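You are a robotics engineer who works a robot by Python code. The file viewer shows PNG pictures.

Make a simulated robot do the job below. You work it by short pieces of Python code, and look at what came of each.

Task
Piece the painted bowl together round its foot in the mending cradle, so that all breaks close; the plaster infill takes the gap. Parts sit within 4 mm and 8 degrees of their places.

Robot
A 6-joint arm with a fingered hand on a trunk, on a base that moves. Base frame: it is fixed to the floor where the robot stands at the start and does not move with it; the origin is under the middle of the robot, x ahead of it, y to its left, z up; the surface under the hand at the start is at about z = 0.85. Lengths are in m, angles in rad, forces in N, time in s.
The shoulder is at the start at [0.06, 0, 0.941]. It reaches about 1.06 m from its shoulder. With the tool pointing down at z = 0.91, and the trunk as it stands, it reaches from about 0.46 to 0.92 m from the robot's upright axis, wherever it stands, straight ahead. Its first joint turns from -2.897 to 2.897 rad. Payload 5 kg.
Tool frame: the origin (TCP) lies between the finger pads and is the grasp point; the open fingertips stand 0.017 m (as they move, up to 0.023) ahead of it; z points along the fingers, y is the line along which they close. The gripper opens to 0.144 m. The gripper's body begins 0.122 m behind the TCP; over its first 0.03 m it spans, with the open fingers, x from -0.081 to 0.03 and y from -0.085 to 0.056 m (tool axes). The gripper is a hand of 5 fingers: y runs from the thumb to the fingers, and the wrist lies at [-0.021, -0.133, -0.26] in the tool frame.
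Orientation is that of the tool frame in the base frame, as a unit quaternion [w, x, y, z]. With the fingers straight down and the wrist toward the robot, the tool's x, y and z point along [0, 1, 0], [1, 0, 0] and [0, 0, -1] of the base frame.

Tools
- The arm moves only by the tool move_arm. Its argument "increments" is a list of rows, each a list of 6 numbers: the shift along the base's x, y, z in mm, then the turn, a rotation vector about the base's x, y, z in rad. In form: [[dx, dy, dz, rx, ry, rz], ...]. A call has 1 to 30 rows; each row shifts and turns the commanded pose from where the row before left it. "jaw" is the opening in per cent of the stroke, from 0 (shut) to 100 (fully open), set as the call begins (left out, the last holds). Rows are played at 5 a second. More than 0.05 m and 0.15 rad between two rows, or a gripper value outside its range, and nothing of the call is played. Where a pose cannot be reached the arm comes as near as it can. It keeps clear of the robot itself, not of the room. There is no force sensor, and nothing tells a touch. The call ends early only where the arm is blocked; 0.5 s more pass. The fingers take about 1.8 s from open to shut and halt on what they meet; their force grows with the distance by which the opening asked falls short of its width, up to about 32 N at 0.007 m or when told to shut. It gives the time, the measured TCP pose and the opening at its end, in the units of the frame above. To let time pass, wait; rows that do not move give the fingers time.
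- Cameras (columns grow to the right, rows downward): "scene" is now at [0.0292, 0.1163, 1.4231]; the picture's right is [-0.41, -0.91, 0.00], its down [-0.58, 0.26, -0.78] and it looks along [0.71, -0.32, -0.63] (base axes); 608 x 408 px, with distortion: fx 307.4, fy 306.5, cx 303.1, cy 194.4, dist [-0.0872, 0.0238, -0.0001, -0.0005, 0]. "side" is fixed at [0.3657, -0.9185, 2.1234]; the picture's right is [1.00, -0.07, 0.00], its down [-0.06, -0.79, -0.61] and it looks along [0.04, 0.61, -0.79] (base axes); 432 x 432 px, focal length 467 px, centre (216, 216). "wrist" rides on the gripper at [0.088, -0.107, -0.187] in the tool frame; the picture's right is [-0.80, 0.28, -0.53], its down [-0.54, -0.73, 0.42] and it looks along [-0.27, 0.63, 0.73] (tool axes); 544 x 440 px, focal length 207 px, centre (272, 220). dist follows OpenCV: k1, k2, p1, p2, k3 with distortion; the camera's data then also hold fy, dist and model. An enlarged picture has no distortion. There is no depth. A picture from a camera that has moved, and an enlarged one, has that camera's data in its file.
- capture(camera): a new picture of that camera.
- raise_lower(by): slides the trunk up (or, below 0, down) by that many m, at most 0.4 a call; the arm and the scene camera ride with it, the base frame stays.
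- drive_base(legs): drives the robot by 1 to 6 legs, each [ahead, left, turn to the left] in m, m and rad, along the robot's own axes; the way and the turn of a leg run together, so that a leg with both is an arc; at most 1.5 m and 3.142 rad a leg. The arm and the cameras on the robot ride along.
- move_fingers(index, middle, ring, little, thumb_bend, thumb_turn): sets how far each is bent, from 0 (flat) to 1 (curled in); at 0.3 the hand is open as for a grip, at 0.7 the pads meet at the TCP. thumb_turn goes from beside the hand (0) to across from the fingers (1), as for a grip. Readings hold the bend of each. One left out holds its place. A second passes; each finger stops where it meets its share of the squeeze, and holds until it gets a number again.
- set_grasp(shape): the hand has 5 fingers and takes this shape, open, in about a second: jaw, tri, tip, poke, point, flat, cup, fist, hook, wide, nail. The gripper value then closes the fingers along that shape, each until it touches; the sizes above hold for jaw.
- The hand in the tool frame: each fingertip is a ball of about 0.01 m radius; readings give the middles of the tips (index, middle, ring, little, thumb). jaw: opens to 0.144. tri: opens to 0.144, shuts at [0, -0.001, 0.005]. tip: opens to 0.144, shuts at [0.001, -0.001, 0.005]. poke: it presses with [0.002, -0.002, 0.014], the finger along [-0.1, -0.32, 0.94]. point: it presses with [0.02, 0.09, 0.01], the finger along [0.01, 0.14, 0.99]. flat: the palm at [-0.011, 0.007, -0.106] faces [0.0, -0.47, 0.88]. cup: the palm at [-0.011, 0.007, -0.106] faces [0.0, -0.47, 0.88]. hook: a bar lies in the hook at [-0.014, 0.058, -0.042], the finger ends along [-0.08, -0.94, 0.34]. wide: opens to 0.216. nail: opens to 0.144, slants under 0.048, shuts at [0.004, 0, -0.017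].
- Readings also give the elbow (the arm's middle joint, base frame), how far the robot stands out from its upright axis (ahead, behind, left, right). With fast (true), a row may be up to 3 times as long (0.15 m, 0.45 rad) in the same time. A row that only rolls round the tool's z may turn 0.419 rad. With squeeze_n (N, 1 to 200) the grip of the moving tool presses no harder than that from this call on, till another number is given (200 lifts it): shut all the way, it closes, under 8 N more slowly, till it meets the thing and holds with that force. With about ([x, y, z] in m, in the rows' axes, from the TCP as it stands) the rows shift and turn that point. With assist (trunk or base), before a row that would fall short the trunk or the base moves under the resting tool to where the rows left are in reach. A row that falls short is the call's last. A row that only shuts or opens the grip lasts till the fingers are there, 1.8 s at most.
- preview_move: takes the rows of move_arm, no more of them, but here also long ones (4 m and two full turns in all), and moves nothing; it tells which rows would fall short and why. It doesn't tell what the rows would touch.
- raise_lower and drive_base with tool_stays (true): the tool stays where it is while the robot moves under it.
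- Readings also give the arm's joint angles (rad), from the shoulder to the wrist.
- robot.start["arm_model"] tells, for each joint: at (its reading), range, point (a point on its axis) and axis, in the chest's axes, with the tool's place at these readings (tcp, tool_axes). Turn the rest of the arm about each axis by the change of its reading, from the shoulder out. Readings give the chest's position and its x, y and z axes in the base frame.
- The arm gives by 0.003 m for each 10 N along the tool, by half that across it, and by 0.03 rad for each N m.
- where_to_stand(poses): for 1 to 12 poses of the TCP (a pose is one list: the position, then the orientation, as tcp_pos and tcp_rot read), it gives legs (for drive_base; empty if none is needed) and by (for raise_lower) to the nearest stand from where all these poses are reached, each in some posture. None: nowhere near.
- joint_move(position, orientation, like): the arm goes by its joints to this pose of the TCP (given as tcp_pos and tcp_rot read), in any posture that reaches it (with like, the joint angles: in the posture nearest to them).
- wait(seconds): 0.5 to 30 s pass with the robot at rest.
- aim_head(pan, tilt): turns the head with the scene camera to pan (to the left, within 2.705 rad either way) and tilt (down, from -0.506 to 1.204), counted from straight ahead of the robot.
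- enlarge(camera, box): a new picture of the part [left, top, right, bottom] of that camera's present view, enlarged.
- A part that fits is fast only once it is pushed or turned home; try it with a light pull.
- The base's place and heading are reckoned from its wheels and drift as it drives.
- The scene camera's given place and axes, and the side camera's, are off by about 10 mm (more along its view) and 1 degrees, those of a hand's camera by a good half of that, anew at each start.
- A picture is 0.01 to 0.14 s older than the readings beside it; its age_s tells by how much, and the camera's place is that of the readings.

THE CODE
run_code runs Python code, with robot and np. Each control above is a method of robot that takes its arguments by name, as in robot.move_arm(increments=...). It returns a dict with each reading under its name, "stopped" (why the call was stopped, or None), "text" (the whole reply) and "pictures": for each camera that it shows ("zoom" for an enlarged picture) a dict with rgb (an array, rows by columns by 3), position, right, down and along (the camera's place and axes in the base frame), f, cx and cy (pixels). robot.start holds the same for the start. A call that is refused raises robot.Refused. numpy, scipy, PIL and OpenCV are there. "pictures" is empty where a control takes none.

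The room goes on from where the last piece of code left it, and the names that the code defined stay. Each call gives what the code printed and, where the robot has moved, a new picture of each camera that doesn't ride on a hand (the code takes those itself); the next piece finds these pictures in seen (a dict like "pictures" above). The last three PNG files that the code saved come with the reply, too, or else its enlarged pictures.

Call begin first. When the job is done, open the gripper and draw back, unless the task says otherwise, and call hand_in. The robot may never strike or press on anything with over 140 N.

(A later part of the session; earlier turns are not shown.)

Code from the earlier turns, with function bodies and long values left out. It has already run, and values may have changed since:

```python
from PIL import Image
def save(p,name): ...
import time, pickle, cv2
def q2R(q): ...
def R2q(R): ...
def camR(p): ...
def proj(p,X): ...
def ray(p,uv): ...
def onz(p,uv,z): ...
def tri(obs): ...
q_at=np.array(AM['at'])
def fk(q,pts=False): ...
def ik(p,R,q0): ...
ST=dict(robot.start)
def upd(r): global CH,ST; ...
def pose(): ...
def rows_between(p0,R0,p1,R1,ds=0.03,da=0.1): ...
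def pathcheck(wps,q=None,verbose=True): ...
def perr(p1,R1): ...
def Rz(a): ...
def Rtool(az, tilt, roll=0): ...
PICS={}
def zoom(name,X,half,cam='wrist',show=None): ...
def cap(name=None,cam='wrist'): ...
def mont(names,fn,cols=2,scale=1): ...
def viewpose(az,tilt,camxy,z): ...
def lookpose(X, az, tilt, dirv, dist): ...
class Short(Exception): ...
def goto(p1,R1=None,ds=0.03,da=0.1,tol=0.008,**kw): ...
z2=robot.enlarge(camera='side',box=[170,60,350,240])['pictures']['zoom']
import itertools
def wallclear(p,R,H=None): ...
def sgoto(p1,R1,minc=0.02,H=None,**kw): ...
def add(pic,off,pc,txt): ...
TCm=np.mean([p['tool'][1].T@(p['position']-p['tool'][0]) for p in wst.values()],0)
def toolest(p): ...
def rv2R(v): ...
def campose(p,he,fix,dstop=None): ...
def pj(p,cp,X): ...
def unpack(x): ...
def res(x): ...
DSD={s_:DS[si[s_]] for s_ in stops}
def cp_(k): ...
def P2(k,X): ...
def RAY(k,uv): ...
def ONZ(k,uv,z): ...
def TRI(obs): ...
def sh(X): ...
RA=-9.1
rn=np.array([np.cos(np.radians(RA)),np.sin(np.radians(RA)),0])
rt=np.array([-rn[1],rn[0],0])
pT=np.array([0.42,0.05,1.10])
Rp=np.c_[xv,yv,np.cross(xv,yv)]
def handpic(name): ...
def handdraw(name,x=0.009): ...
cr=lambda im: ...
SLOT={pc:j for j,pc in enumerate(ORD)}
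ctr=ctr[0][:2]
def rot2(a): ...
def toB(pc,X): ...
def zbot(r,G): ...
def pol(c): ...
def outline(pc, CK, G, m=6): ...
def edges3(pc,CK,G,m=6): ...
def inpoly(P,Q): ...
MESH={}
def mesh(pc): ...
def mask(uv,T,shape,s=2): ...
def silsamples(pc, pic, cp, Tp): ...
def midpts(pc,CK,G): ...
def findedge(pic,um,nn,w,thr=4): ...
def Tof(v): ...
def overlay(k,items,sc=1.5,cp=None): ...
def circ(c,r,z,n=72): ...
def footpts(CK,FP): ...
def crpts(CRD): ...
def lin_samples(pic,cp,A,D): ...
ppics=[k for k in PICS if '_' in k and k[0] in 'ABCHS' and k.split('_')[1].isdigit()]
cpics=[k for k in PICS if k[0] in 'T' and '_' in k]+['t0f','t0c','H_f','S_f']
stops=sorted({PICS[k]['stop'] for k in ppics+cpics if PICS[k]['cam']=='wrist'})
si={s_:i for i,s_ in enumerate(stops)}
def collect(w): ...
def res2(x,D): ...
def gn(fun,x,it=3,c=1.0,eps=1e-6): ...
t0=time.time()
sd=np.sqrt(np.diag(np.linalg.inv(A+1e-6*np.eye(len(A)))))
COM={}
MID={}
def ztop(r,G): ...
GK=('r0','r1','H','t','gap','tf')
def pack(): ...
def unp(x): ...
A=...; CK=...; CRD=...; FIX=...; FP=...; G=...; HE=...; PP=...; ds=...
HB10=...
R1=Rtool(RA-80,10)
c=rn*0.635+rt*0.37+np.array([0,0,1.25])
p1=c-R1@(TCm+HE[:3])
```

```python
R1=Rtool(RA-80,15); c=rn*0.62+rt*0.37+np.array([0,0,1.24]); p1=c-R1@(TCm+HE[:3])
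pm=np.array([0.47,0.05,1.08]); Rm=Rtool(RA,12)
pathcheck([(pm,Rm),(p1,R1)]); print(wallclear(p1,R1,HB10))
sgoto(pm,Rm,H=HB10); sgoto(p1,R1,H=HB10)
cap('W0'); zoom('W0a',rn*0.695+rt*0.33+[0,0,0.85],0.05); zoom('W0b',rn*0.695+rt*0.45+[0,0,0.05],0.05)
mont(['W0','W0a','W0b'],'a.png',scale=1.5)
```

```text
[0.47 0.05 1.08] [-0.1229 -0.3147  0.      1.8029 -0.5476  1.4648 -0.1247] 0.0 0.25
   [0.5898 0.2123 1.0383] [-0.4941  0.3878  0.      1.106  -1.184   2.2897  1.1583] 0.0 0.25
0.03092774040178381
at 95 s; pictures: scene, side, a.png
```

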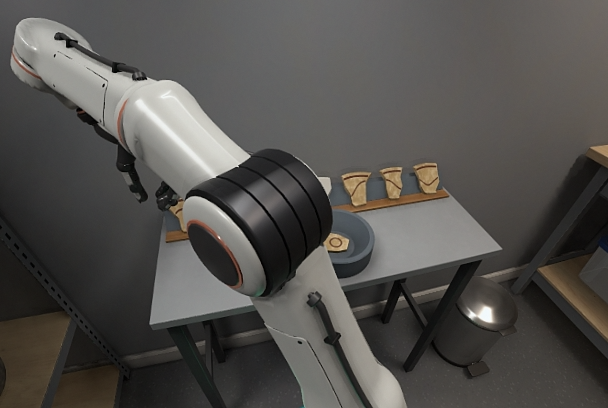

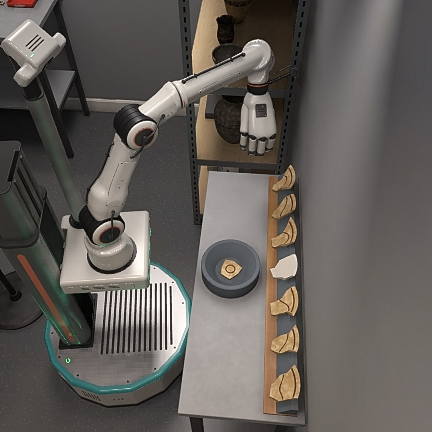

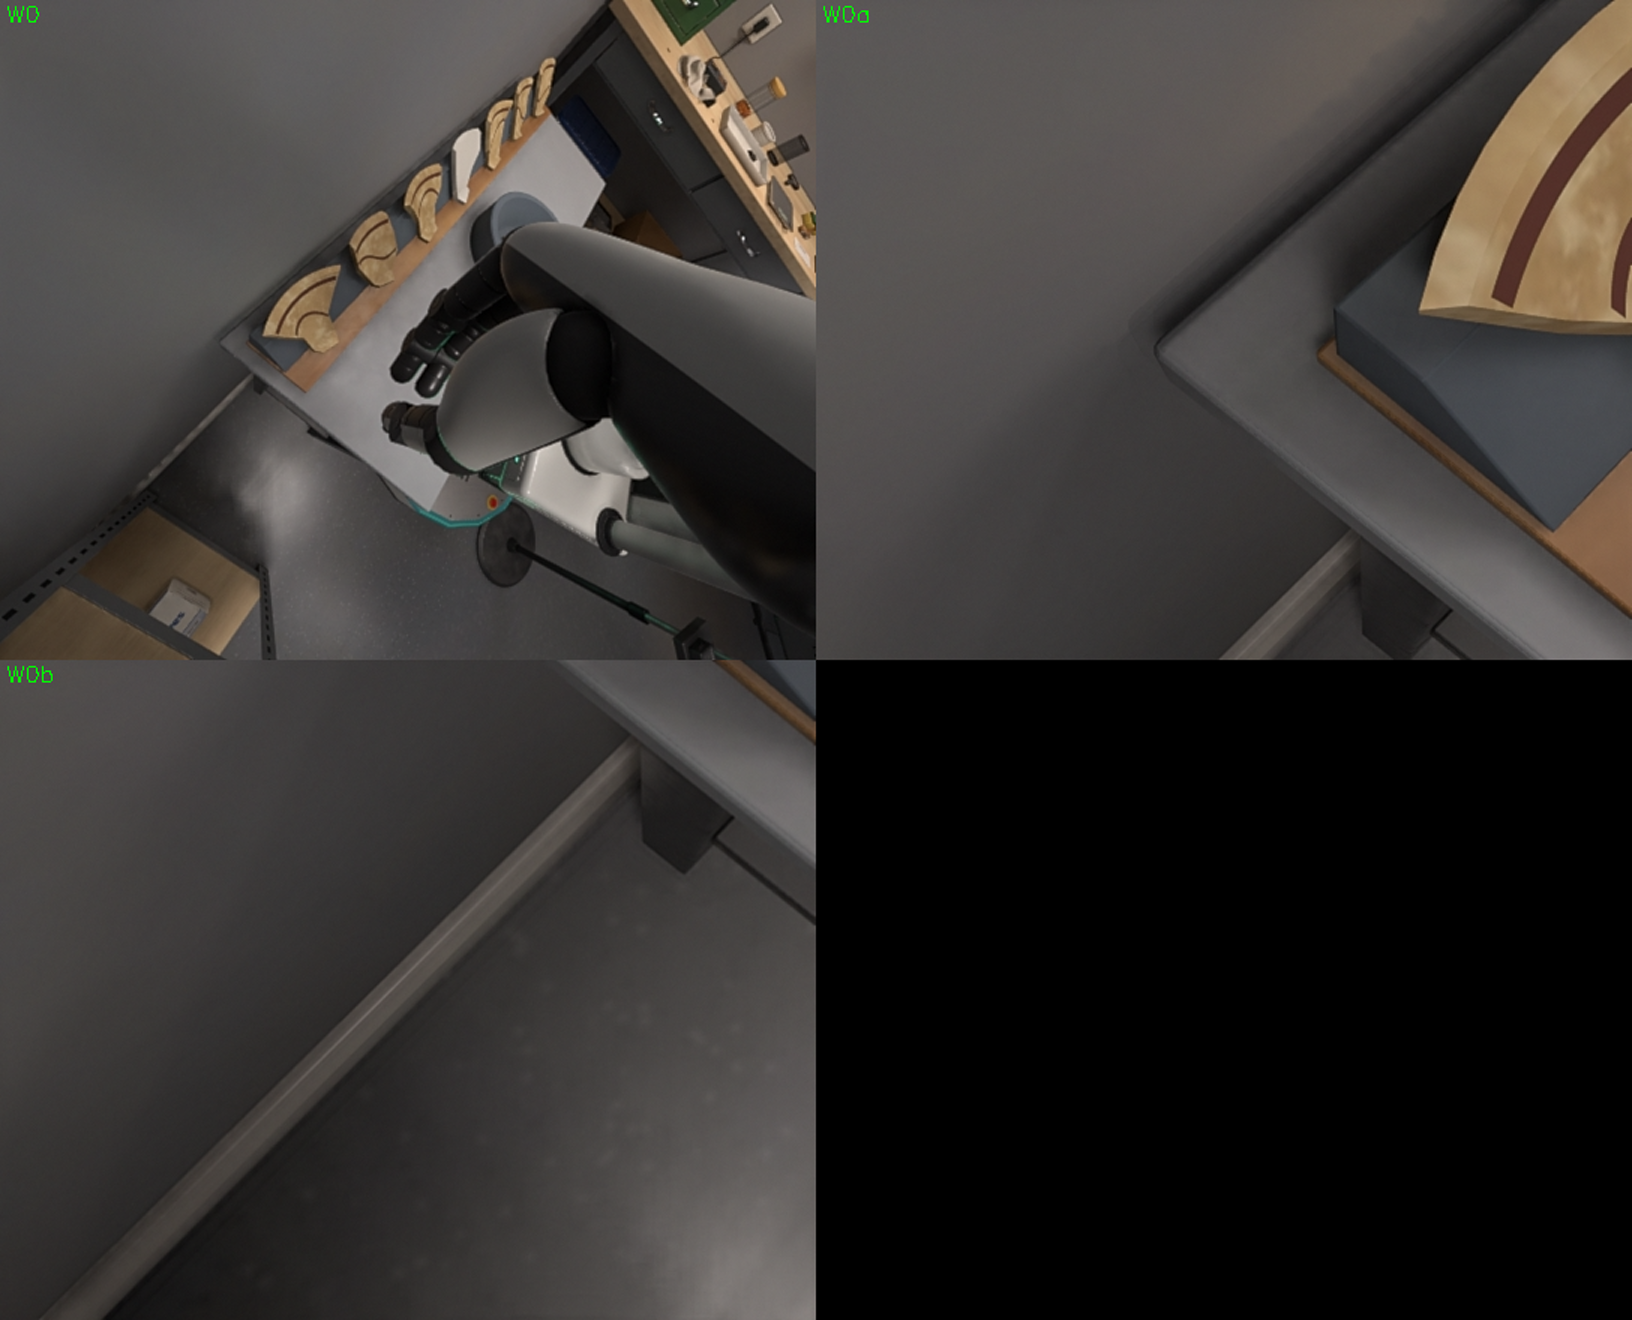

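```python
for uv in [(632,738),(330,1025),(60,1297)]:
    u=(np.array(uv)-(0,660))/1.5; print('skirt top',[sh(ONZ('W0b',u,h)) for h in (0.07,0.1)])
for uv in [(640,775),(110,1315)]:
    u=(np.array(uv)-(0,660))/1.5; print('skirt low',[sh(ONZ('W0b',u,h)) for h in (0,0.07)])
for uv in [(1155,349),(1500,55)]:
    u=(np.array(uv)-(816,0))/1.5; print('table',sh(ONZ('W0a',u,0.847)))
print([sh(ONZ('C6_6',(441,417),h)) for h in (0.07,0.1)])
u=(np.array((1419,313))-(816,0))/1.5; print(u,P2('W0a',edges3(0,CK,G)[0][24]@Tof(PP[0])[1].T+Tof(PP[0])[0]))
```

```text
skirt top [array([0.7037, 0.2933, 0.07  ]), array([0.7015, 0.2952, 0.1   ])]
skirt top [array([0.7078, 0.4872, 0.07  ]), array([0.7056, 0.4842, 0.1   ])]
skirt top [array([0.7059, 0.6396, 0.07  ]), array([0.7037, 0.6327, 0.1   ])]
skirt low [array([0.6905, 0.3016, 0.    ]), array([0.6865, 0.3055, 0.07  ])]
skirt low [array([0.6876, 0.6504, 0.    ]), array([0.6838, 0.6345, 0.07  ])]
table [0.6957 0.3412 0.847 ]
table [0.6944 0.2565 0.847 ]
[array([ 0.705 , -0.8368,  0.07  ]), array([ 0.7005, -0.8246,  0.1   ])]
[402.     208.6667] [[398.934  208.2819]]
at 95 s; pictures: none, as the robot has not moved
```

```python
sgoto(pm,Rm,H=HB10); sgoto(pT,Rp,H=HB10)
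WALL=0.703
upd(robot.move_arm(increments=[[0]*6],squeeze_n=12))
upd(robot.move_fingers(thumb_bend=0.45,thumb_turn=1.0)); upd(robot.wait(seconds=0.5))
upd(robot.move_fingers(index=0.5,middle=1,ring=1,little=1)); upd(robot.wait(seconds=2)); handpic('g0')
upd(robot.move_fingers(thumb_bend=0.8)); upd(robot.wait(seconds=1.5)); handpic('g1')
cap('g1w'); p,R=pose(); zoom('g1wz',p+R@np.array([0.007,0.02,0.02]),0.08)
upd(robot.move_fingers(index=0.55)); upd(robot.wait(seconds=1)); handpic('g2')
cap(cam='scene'); p,R=pose(); z=zoom('g2z',p+R@np.array([0,0.025,-0.02]),0.07,cam='scene'); z['tips']=np.array(ST['fingertips'])
mont([cr(handdraw('g1')),handdraw('g2z'),'g1w','g1wz'],'a.png')
print(ST['text'])
```

```text
g0 [0.5, 0.85, 0.83, 0.82, 0.46, 0.99] 0.0876 [[0.008, 0.0453, 0.0053], [-0.0142, -0.0312, -0.0348], [-0.0329, -0.0311, -0.0349], [-0.0488, -0.0216, -0.0422], [0.0002, -0.0573, 0.0043]]
g1 [0.5, 0.87, 0.89, 0.88, 0.79, 1.0] 0.0339 [[0.008, 0.0453, 0.0053], [-0.0142, -0.0251, -0.0452], [-0.0324, -0.0356, -0.0561], [-0.047, -0.0291, -0.0595], [0.0059, -0.0028, -0.001]]
g2 [0.55, 0.89, 0.93, 0.91, 0.77, 1.0] 0.0127 [[0.008, 0.0374, 0.0049], [-0.0142, -0.0233, -0.0527], [-0.0322, -0.0314, -0.0691], [-0.0481, -0.0283, -0.0707], [0.0072, 0.0121, -0.006]]
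time: 112.9
tcp_pos: [0.4226, 0.0481, 1.0998]
tcp_rot: [-0.284, 0.077, 0.956, 0.02]
gripper_width: 0.0127
shape: fingers
bend: [0.55, 0.89, 0.93, 0.91, 0.77, 1.0]
fingertips: [[0.008, 0.0374, 0.0049], [-0.0142, -0.0233, -0.0527], [-0.0322, -0.0314, -0.0691], [-0.0481, -0.0283, -0.0707], [0.0072, 0.0121, -0.006]]
joint angles: [0.211, 0.169, 0.0, 1.435, -0.503, 2.752, -2.464]
elbow: [0.1576, -0.0212, 1.2833]
trunk travel left (down, up): [-0.35, 0.24]
robot x, y, heading: [-0.0046, -0.0008, -0.001]
stands out: [0.62, 0.319, 0.319, 0.319]
chest position: [0.0017, 0.0004, 0.9407]
chest axes: [[1.0, 0.0, -0.0008], [0.0, 1.0, -0.0003], [0.0008, 0.0003, 1.0]]
head pan, tilt: [-0.421, 0.684]
at 113 s; pictures: scene, side, a.png
```

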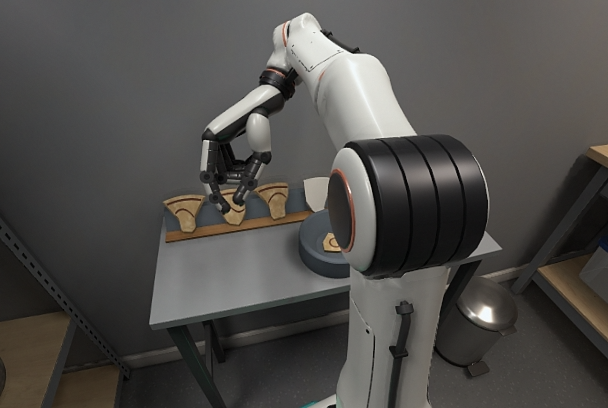

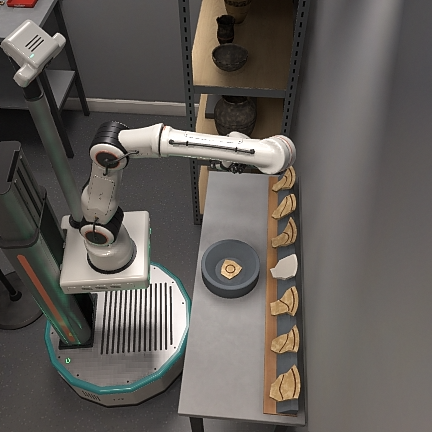

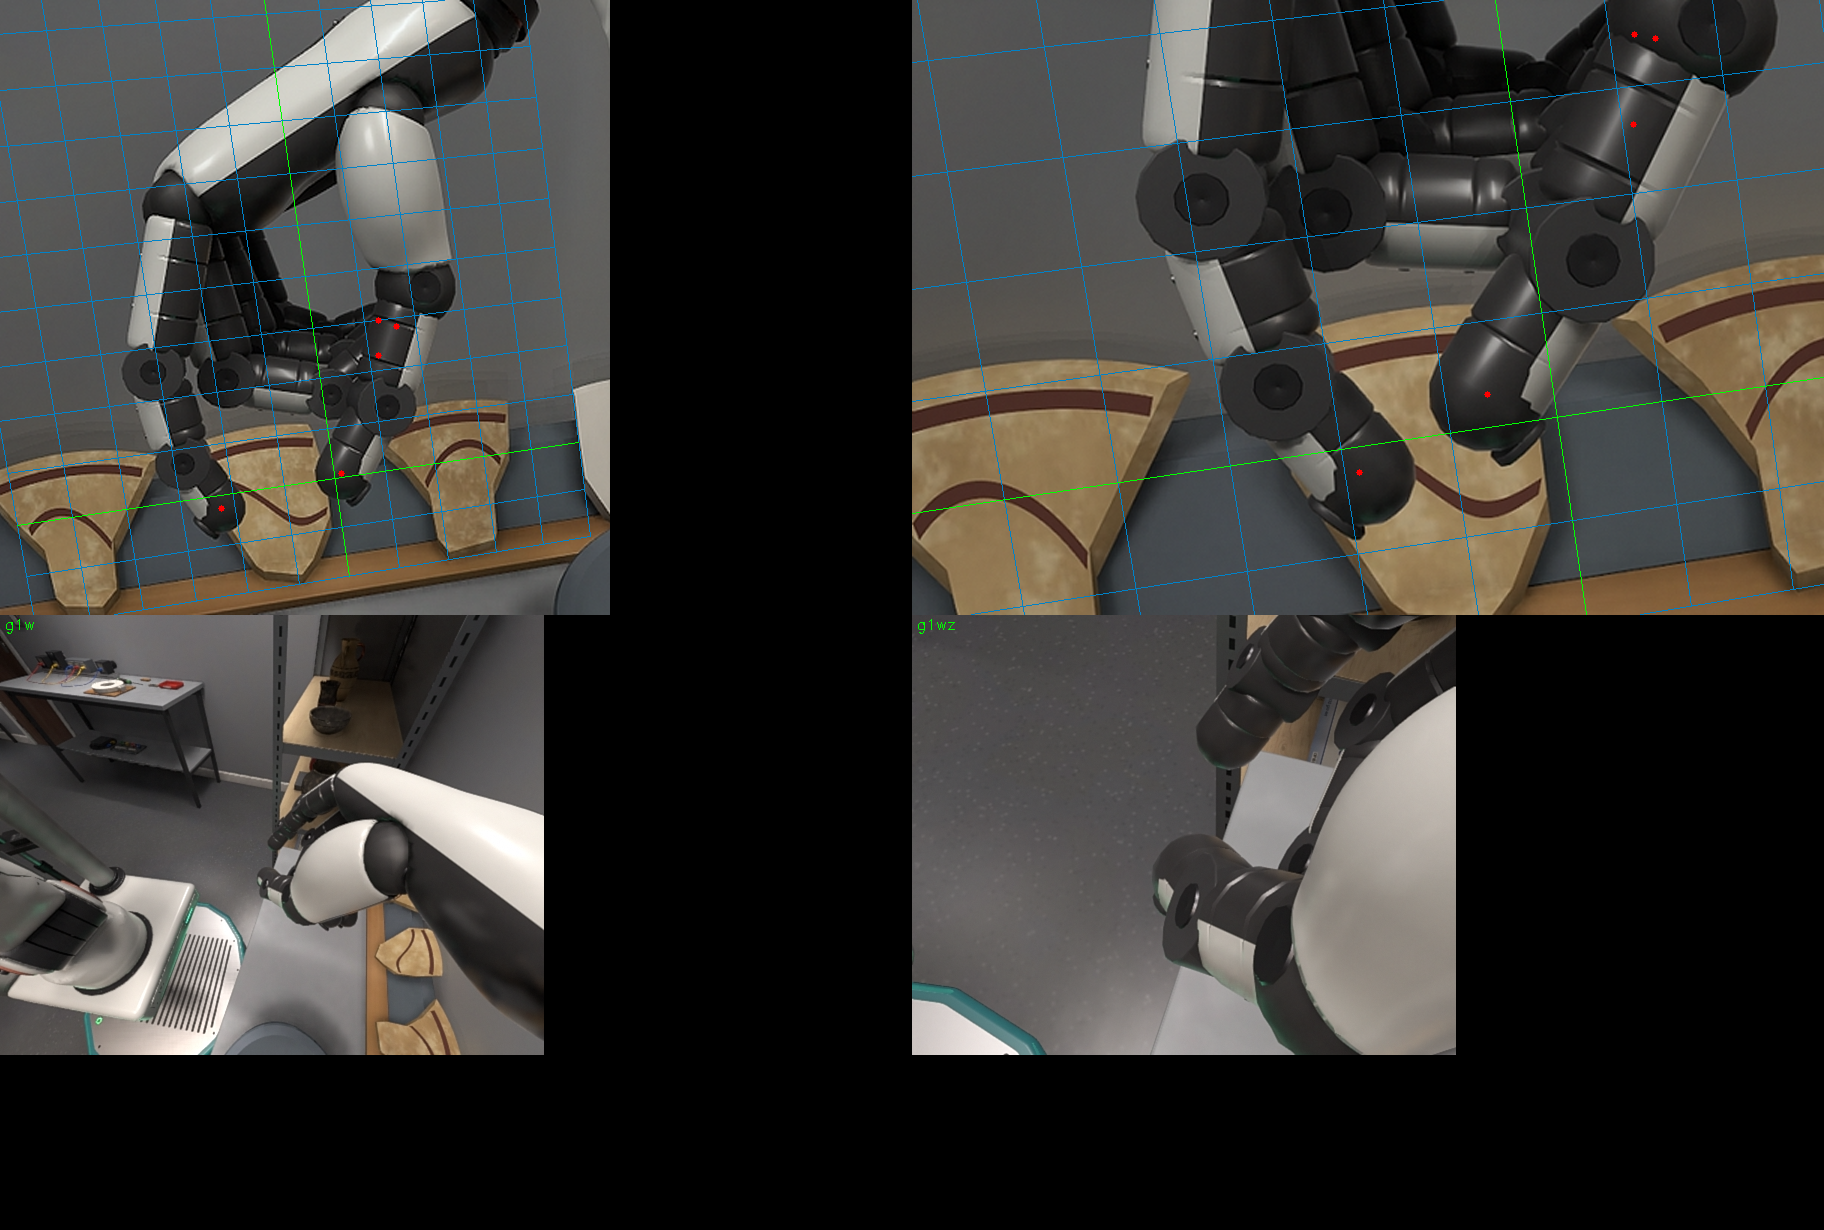

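```python
def fing(): print(ST['time'],ST['bend'],ST['gripper_width'],'I',ST['fingertips'][0],'T',ST['fingertips'][4],'M',ST['fingertips'][1])
for i in range(3): upd(robot.wait(seconds=1.5)); fing()
def handz(name):
    cap(cam='scene'); p,R=pose(); z=zoom(name,p+R@np.array([0,0.025,-0.02]),0.07,cam='scene'); z['tips']=np.array(ST['fingertips'])
for tb in (0.82,0.84,0.86):
    upd(robot.move_fingers(thumb_bend=tb,index=0.5)); fing(); upd(robot.wait(seconds=1.5)); fing(); handz(f'g{tb}')
upd(robot.move_fingers(thumb_bend=0.83,index=0.45)); upd(robot.wait(seconds=1.5)); fing(); handz('g45')
mont([handdraw(k) for k in ('g0.82','g0.84','g0.86','g45')],'a.png')
```

```text
114.4 [0.55, 0.9, 0.95, 0.94, 0.77, 1.0] 0.0125 I [0.008, 0.0374, 0.0049] T [0.0072, 0.0121, -0.006] M [-0.0139, -0.0219, -0.0522]
115.9 [0.55, 0.9, 0.97, 0.96, 0.77, 1.0] 0.0124 I [0.008, 0.0374, 0.0049] T [0.0072, 0.0121, -0.006] M [-0.0142, -0.0221, -0.0535]
117.4 [0.55, 0.9, 0.99, 0.99, 0.77, 1.0] 0.0124 I [0.008, 0.0374, 0.0049] T [0.0072, 0.0121, -0.006] M [-0.0142, -0.0221, -0.0535]
118.7 [0.5, 0.9, 1.0, 1.0, 0.8, 1.0] 0.0182 I [0.0077, 0.0459, 0.0061] T [0.0081, 0.017, -0.0084] M [-0.0139, -0.0221, -0.0562]
120.2 [0.5, 0.9, 1.0, 1.0, 0.8, 1.0] 0.0178 I [0.0077, 0.0459, 0.0061] T [0.0083, 0.017, -0.0092] M [-0.0139, -0.0221, -0.0562]
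121.0 [0.5, 0.91, 1.0, 1.0, 0.82, 1.0] 0.0157 I [0.0077, 0.0459, 0.0061] T [0.0093, 0.021, -0.0109] M [-0.0144, -0.0208, -0.0583]
122.5 [0.5, 0.92, 1.0, 1.0, 0.83, 1.0] 0.015 I [0.0077, 0.0459, 0.0061] T [0.0089, 0.0223, -0.0119] M [-0.0135, -0.0199, -0.0619]
123.8 [0.5, 0.93, 1.0, 1.0, 0.88, 1.0] 0.0145 I [0.0077, 0.0459, 0.0061] T [0.0103, 0.0288, -0.0175] M [-0.0137, -0.0205, -0.0628]
125.3 [0.5, 0.97, 1.0, 1.0, 0.88, 0.95] 0.0164 I [0.0077, 0.0459, 0.0061] T [0.0116, 0.0257, -0.0179] M [-0.0138, -0.0172, -0.0759]
128.1 [0.45, 1.0, 1.0, 1.0, 0.85, 0.95] 0.0239 I [0.0082, 0.0537, 0.0052] T [0.0103, 0.0245, -0.0196] M [-0.0139, -0.0098, -0.0808]
at 128 s; pictures: scene, side, a.png
```

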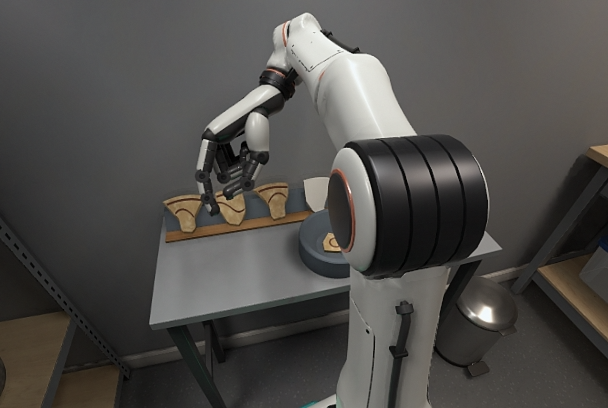

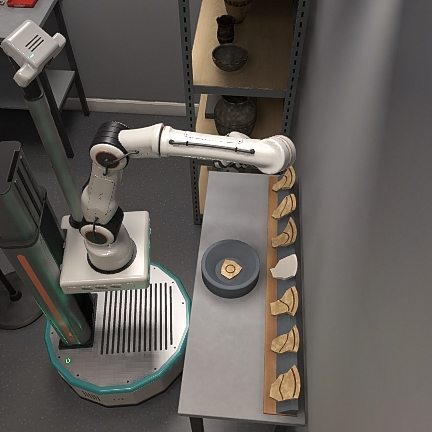

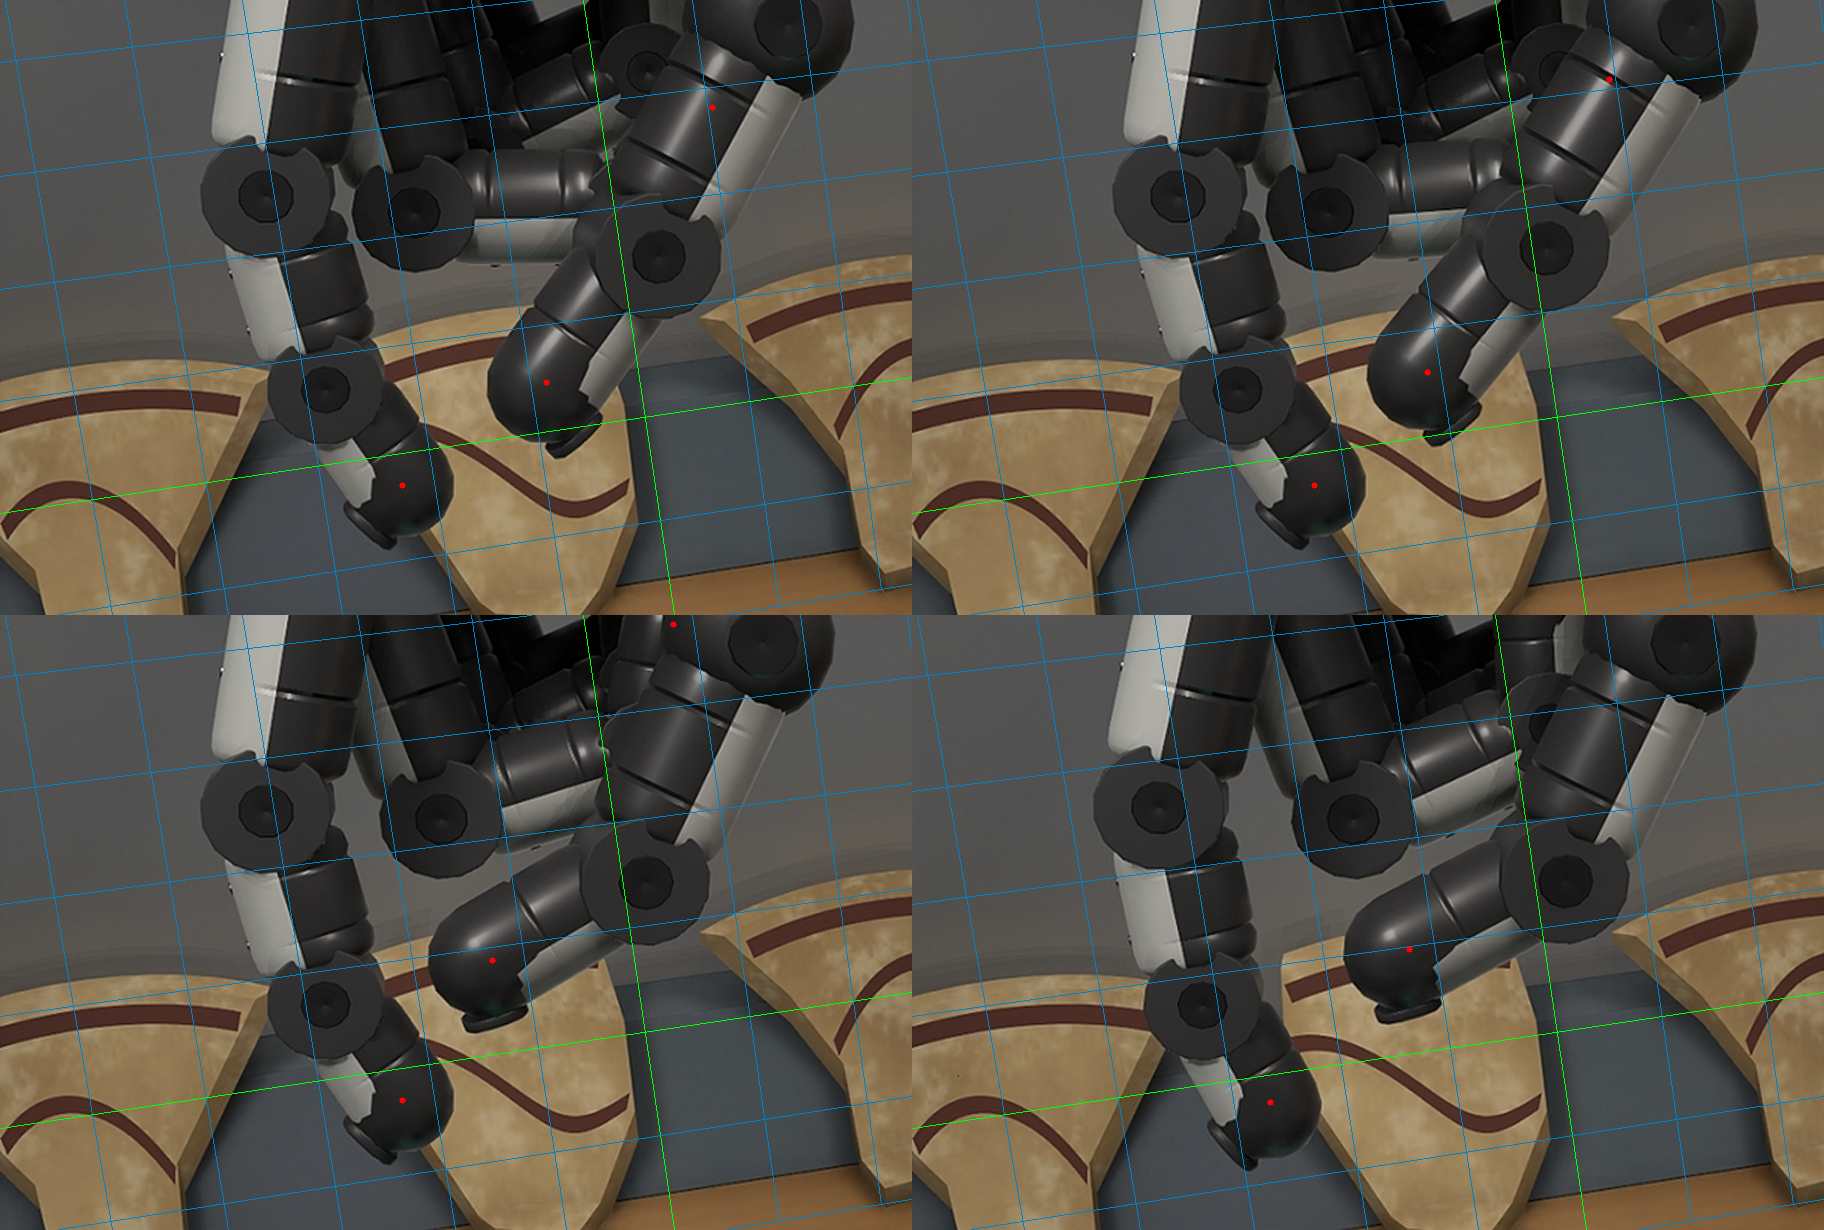

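```python
for rep in range(2):
    upd(robot.move_fingers(thumb_bend=0.6,thumb_turn=1.0,index=0.5)); upd(robot.wait(seconds=2)); fing()
    for tb in ((0.7,0.75,0.78,0.8,0.82,0.84) if rep==0 else (0.82,)):
        upd(robot.move_fingers(thumb_bend=tb)); fing(); upd(robot.wait(seconds=2)); print(tb,end=' '); fing(); handz(f'k{rep}_{tb}')
mont([handdraw(k) for k in ('k0_0.78','k0_0.8','k0_0.82','k1_0.82')],'a.png')
```

```text
131.4 [0.5, 1.0, 1.0, 1.0, 0.6, 1.0] 0.0613 I [0.0081, 0.0462, 0.0051] T [-0.0002, -0.0291, 0.0045] M [-0.0139, -0.0098, -0.0808]
132.2 [0.5, 1.0, 1.0, 1.0, 0.7, 1.0] 0.043 I [0.0081, 0.0462, 0.0051] T [0.0012, -0.0106, 0.0027] M [-0.0139, -0.0098, -0.0808]
0.7 134.2 [0.5, 1.0, 1.0, 1.0, 0.7, 1.0] 0.042 I [0.0081, 0.0462, 0.0051] T [0.0008, -0.009, 0.0042] M [-0.0139, -0.0098, -0.0808]
135.1 [0.5, 1.0, 1.0, 1.0, 0.75, 1.0] 0.03 I [0.0081, 0.0462, 0.0051] T [0.0033, 0.0018, -0.0008] M [-0.0139, -0.0098, -0.0808]
0.75 137.1 [0.5, 1.0, 1.0, 1.0, 0.75, 1.0] 0.03 I [0.0081, 0.0462, 0.0051] T [0.0033, 0.0018, -0.0008] M [-0.0139, -0.0098, -0.0808]
138.0 [0.5, 1.0, 1.0, 1.0, 0.77, 1.0] 0.0235 I [0.0081, 0.0462, 0.0051] T [0.0053, 0.0102, -0.0054] M [-0.014, -0.0096, -0.0827]
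0.78 140.0 [0.5, 1.0, 1.0, 1.0, 0.77, 1.0] 0.0235 I [0.0081, 0.0462, 0.0051] T [0.0053, 0.0102, -0.0054] M [-0.014, -0.0096, -0.0827]
140.9 [0.5, 1.0, 1.0, 1.0, 0.78, 1.0] 0.0206 I [0.0081, 0.0462, 0.0051] T [0.0065, 0.0142, -0.0067] M [-0.014, -0.0096, -0.0827]
0.8 142.9 [0.5, 1.0, 1.0, 1.0, 0.78, 1.0] 0.0206 I [0.0081, 0.0462, 0.0051] T [0.0065, 0.0142, -0.0067] M [-0.014, -0.0096, -0.0827]
143.8 [0.5, 1.0, 1.0, 1.0, 0.8, 1.0] 0.0175 I [0.0081, 0.0462, 0.0051] T [0.0074, 0.0182, -0.0104] M [-0.014, -0.0096, -0.0827]
0.82 145.8 [0.5, 1.0, 1.0, 1.0, 0.8, 1.0] 0.0175 I [0.0081, 0.0462, 0.0051] T [0.0074, 0.0182, -0.0104] M [-0.014, -0.0096, -0.0827]
146.7 [0.5, 1.0, 1.0, 1.0, 0.81, 1.0] 0.0162 I [0.0081, 0.0462, 0.0051] T [0.0083, 0.0204, -0.0106] M [-0.014, -0.0096, -0.0827]
0.84 148.7 [0.5, 1.0, 1.0, 1.0, 0.81, 1.0] 0.0162 I [0.0081, 0.0462, 0.0051] T [0.0083, 0.0204, -0.0106] M [-0.014, -0.0096, -0.0827]
152.0 [0.5, 1.0, 1.0, 1.0, 0.6, 1.0] 0.0611 I [0.0081, 0.0462, 0.0051] T [0.0005, -0.0291, 0.0039] M [-0.0135, -0.0103, -0.0805]
153.2 [0.5, 1.0, 1.0, 1.0, 0.8, 1.0] 0.0231 I [0.0081, 0.0462, 0.0051] T [0.005, 0.0099, -0.0064] M [-0.0135, -0.0103, -0.0805]
0.82 155.2 [0.5, 1.0, 1.0, 1.0, 0.81, 1.0] 0.0176 I [0.0081, 0.0462, 0.0051] T [0.0069, 0.0187, -0.0085] M [-0.0135, -0.0103, -0.0805]
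at 155 s; pictures: scene, side, a.png
```

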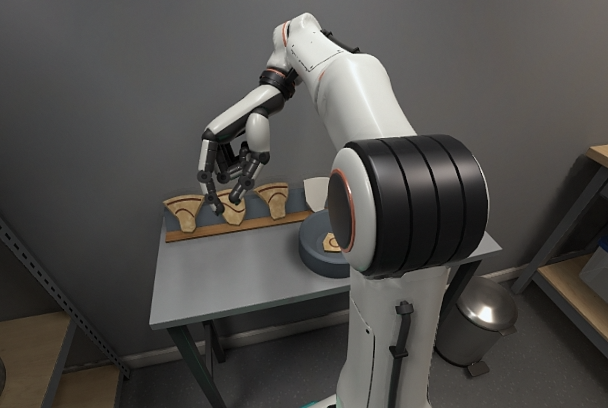

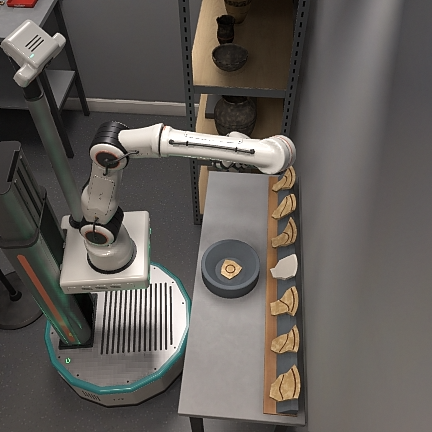

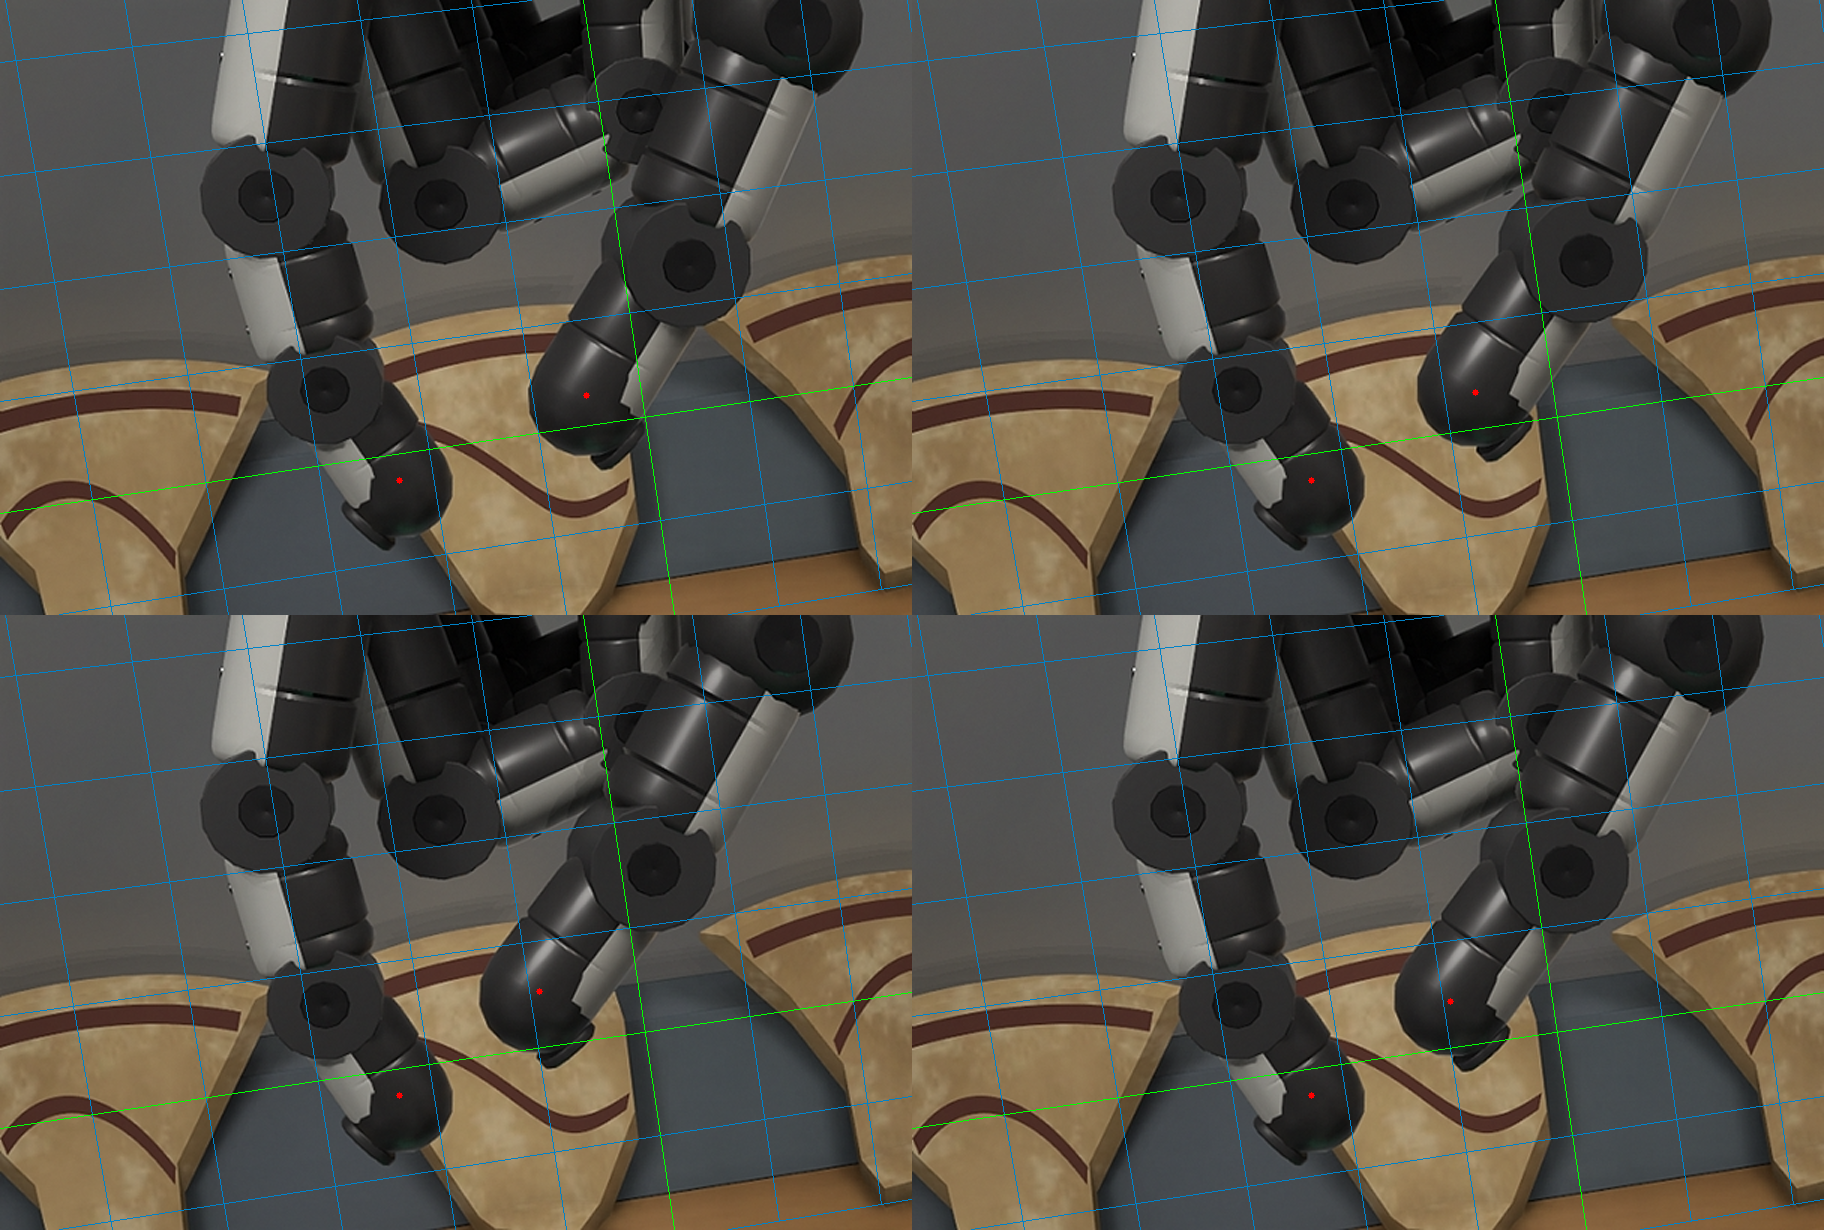

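```python
cap('m0'); z=zoom('m0z',pose()[0]+pose()[1]@np.array([0.0,0.0,-0.01]),0.12)
im=cv2.resize(PICS['m0']['rgb'],None,fx=2,fy=2,interpolation=cv2.INTER_CUBIC)
p,R=PICS['m0']['te'] if PICS['m0'].get('te') else toolest(PICS['m0'])
for t in ST['fingertips']: cv2.circle(im,tuple(np.round((P2('m0',p+R@np.array(t))[0]+0.5)*2).astype(int)),3,(255,0,0),-1)
Image.fromarray(im).save('a.png')
TIP=np.array([0.0078,0.0407,0.0054]); THB=np.array([0.0072,0.0185,-0.0095])
def W3(n,t,z): return rn*n+rt*t+np.array([0,0,z])
def tippose(n,t,z,beta,yaw=0):
    R=Rtool(RA+yaw,-beta); return W3(n,t,z)-R@TIP,R
def comW(pc):
    t,R=Tof(PP[pc]); return R@COM[pc]+t
ZF=CRD[3]
def target(pc,d=(0,0,0),daz=0): return np.array([CRD[0],CRD[1],ZF])+d,Rz(daz)
for pc in range(7):
    tc=comW(pc)@rt
    a=ik(*tippose(0.682,tc,0.96,16),q_at); b=ik(*tippose(0.668,tc,0.92,2),q_at)
    az=MID[pc]; R=Rtool(az,4); rr=np.array([np.cos(np.radians(az)),np.sin(np.radians(az)),0]); p=target(pc)[0]+rr*0.1+[0,0,0.055]-R@TIP
    sol=[]
    for q6 in (-2.5,0,2.5):
        q0=q_at.copy();q0[6]=q6;q,e=ik(p,R,q0)
        if e<1e-4 and not any(np.abs(q-s_).max()<0.01 for s_ in sol): sol.append(q)
    print(pc,round(tc,4),a[0],a[1]<1e-4,b[0],b[1]<1e-4,'\n    place',round(az),sol)
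```

```text
0 0.2661 [-0.3783  0.0338  0.      1.9428 -1.1207  0.6028  1.0888] True [-0.3324  0.1263  0.      1.8042 -0.7066  0.7618  0.6129] True 
    place -175 [array([ 0.2801,  0.0658,  0.    ,  1.8279, -1.0025,  2.2447,  1.9883])]
1 0.1479 [-0.1192 -0.0962  0.      2.0821 -0.835   0.3841  0.7834] True [-0.0921  0.0088  0.      1.9403 -0.468   0.636   0.2959] True 
    place -16 [array([ 0.4825, -0.1821,  0.    ,  2.0873, -0.0348,  0.7865, -0.5025])]
2 0.0309 [ 0.1802 -0.1389  0.      2.1245  0.0065  0.268  -0.152 ] True [ 0.1781 -0.0287  0.      1.9811 -0.1263  0.5899 -0.1871] True 
    place -68 [array([ 0.3389, -0.2073,  0.    ,  2.1106, -0.8283,  1.0612,  0.8257])]
3 -0.0875 [ 0.4795 -0.0816  0.      2.0671  0.6923  0.4157 -1.0668] True [ 0.4488  0.0218  0.      1.9257  0.1772  0.6511 -0.6899] True 
    place 132 [array([ 0.3859,  0.1303,  0.    ,  1.7516, -0.5462,  2.2293,  2.7919])]
4 -0.2062 [ 0.7309  0.0598  0.      1.9128  0.8144  0.636  -1.4351] True [ 0.6831  0.1504  0.      1.7746  0.3235  0.7852 -1.0535] True 
    place 36 [array([ 0.5366, -0.0406,  0.    ,  1.9459,  0.2565,  1.2582, -1.7617])]
5 -0.323 [ 0.9188  0.2556  0.      1.6704  0.7684  0.8374 -1.5891] True [ 0.8653  0.3372  0.      1.5303  0.3425  0.9522 -1.2721] True 
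    place 83 [array([ 0.4866,  0.0826,  0.    ,  1.8083, -0.0277,  1.8014, -2.6087])]
6 -0.442 [ 1.0599  0.5087  0.      1.3119  0.6572  1.0408 -1.6365] True [ 1.007   0.5947  0.      1.1506  0.2787  1.1669 -1.3964] True 
    place -122 [array([ 0.2453, -0.0844,  0.    ,  1.9916, -1.0874,  1.7427,  1.469 ])]
at 155 s; pictures: a.png
```

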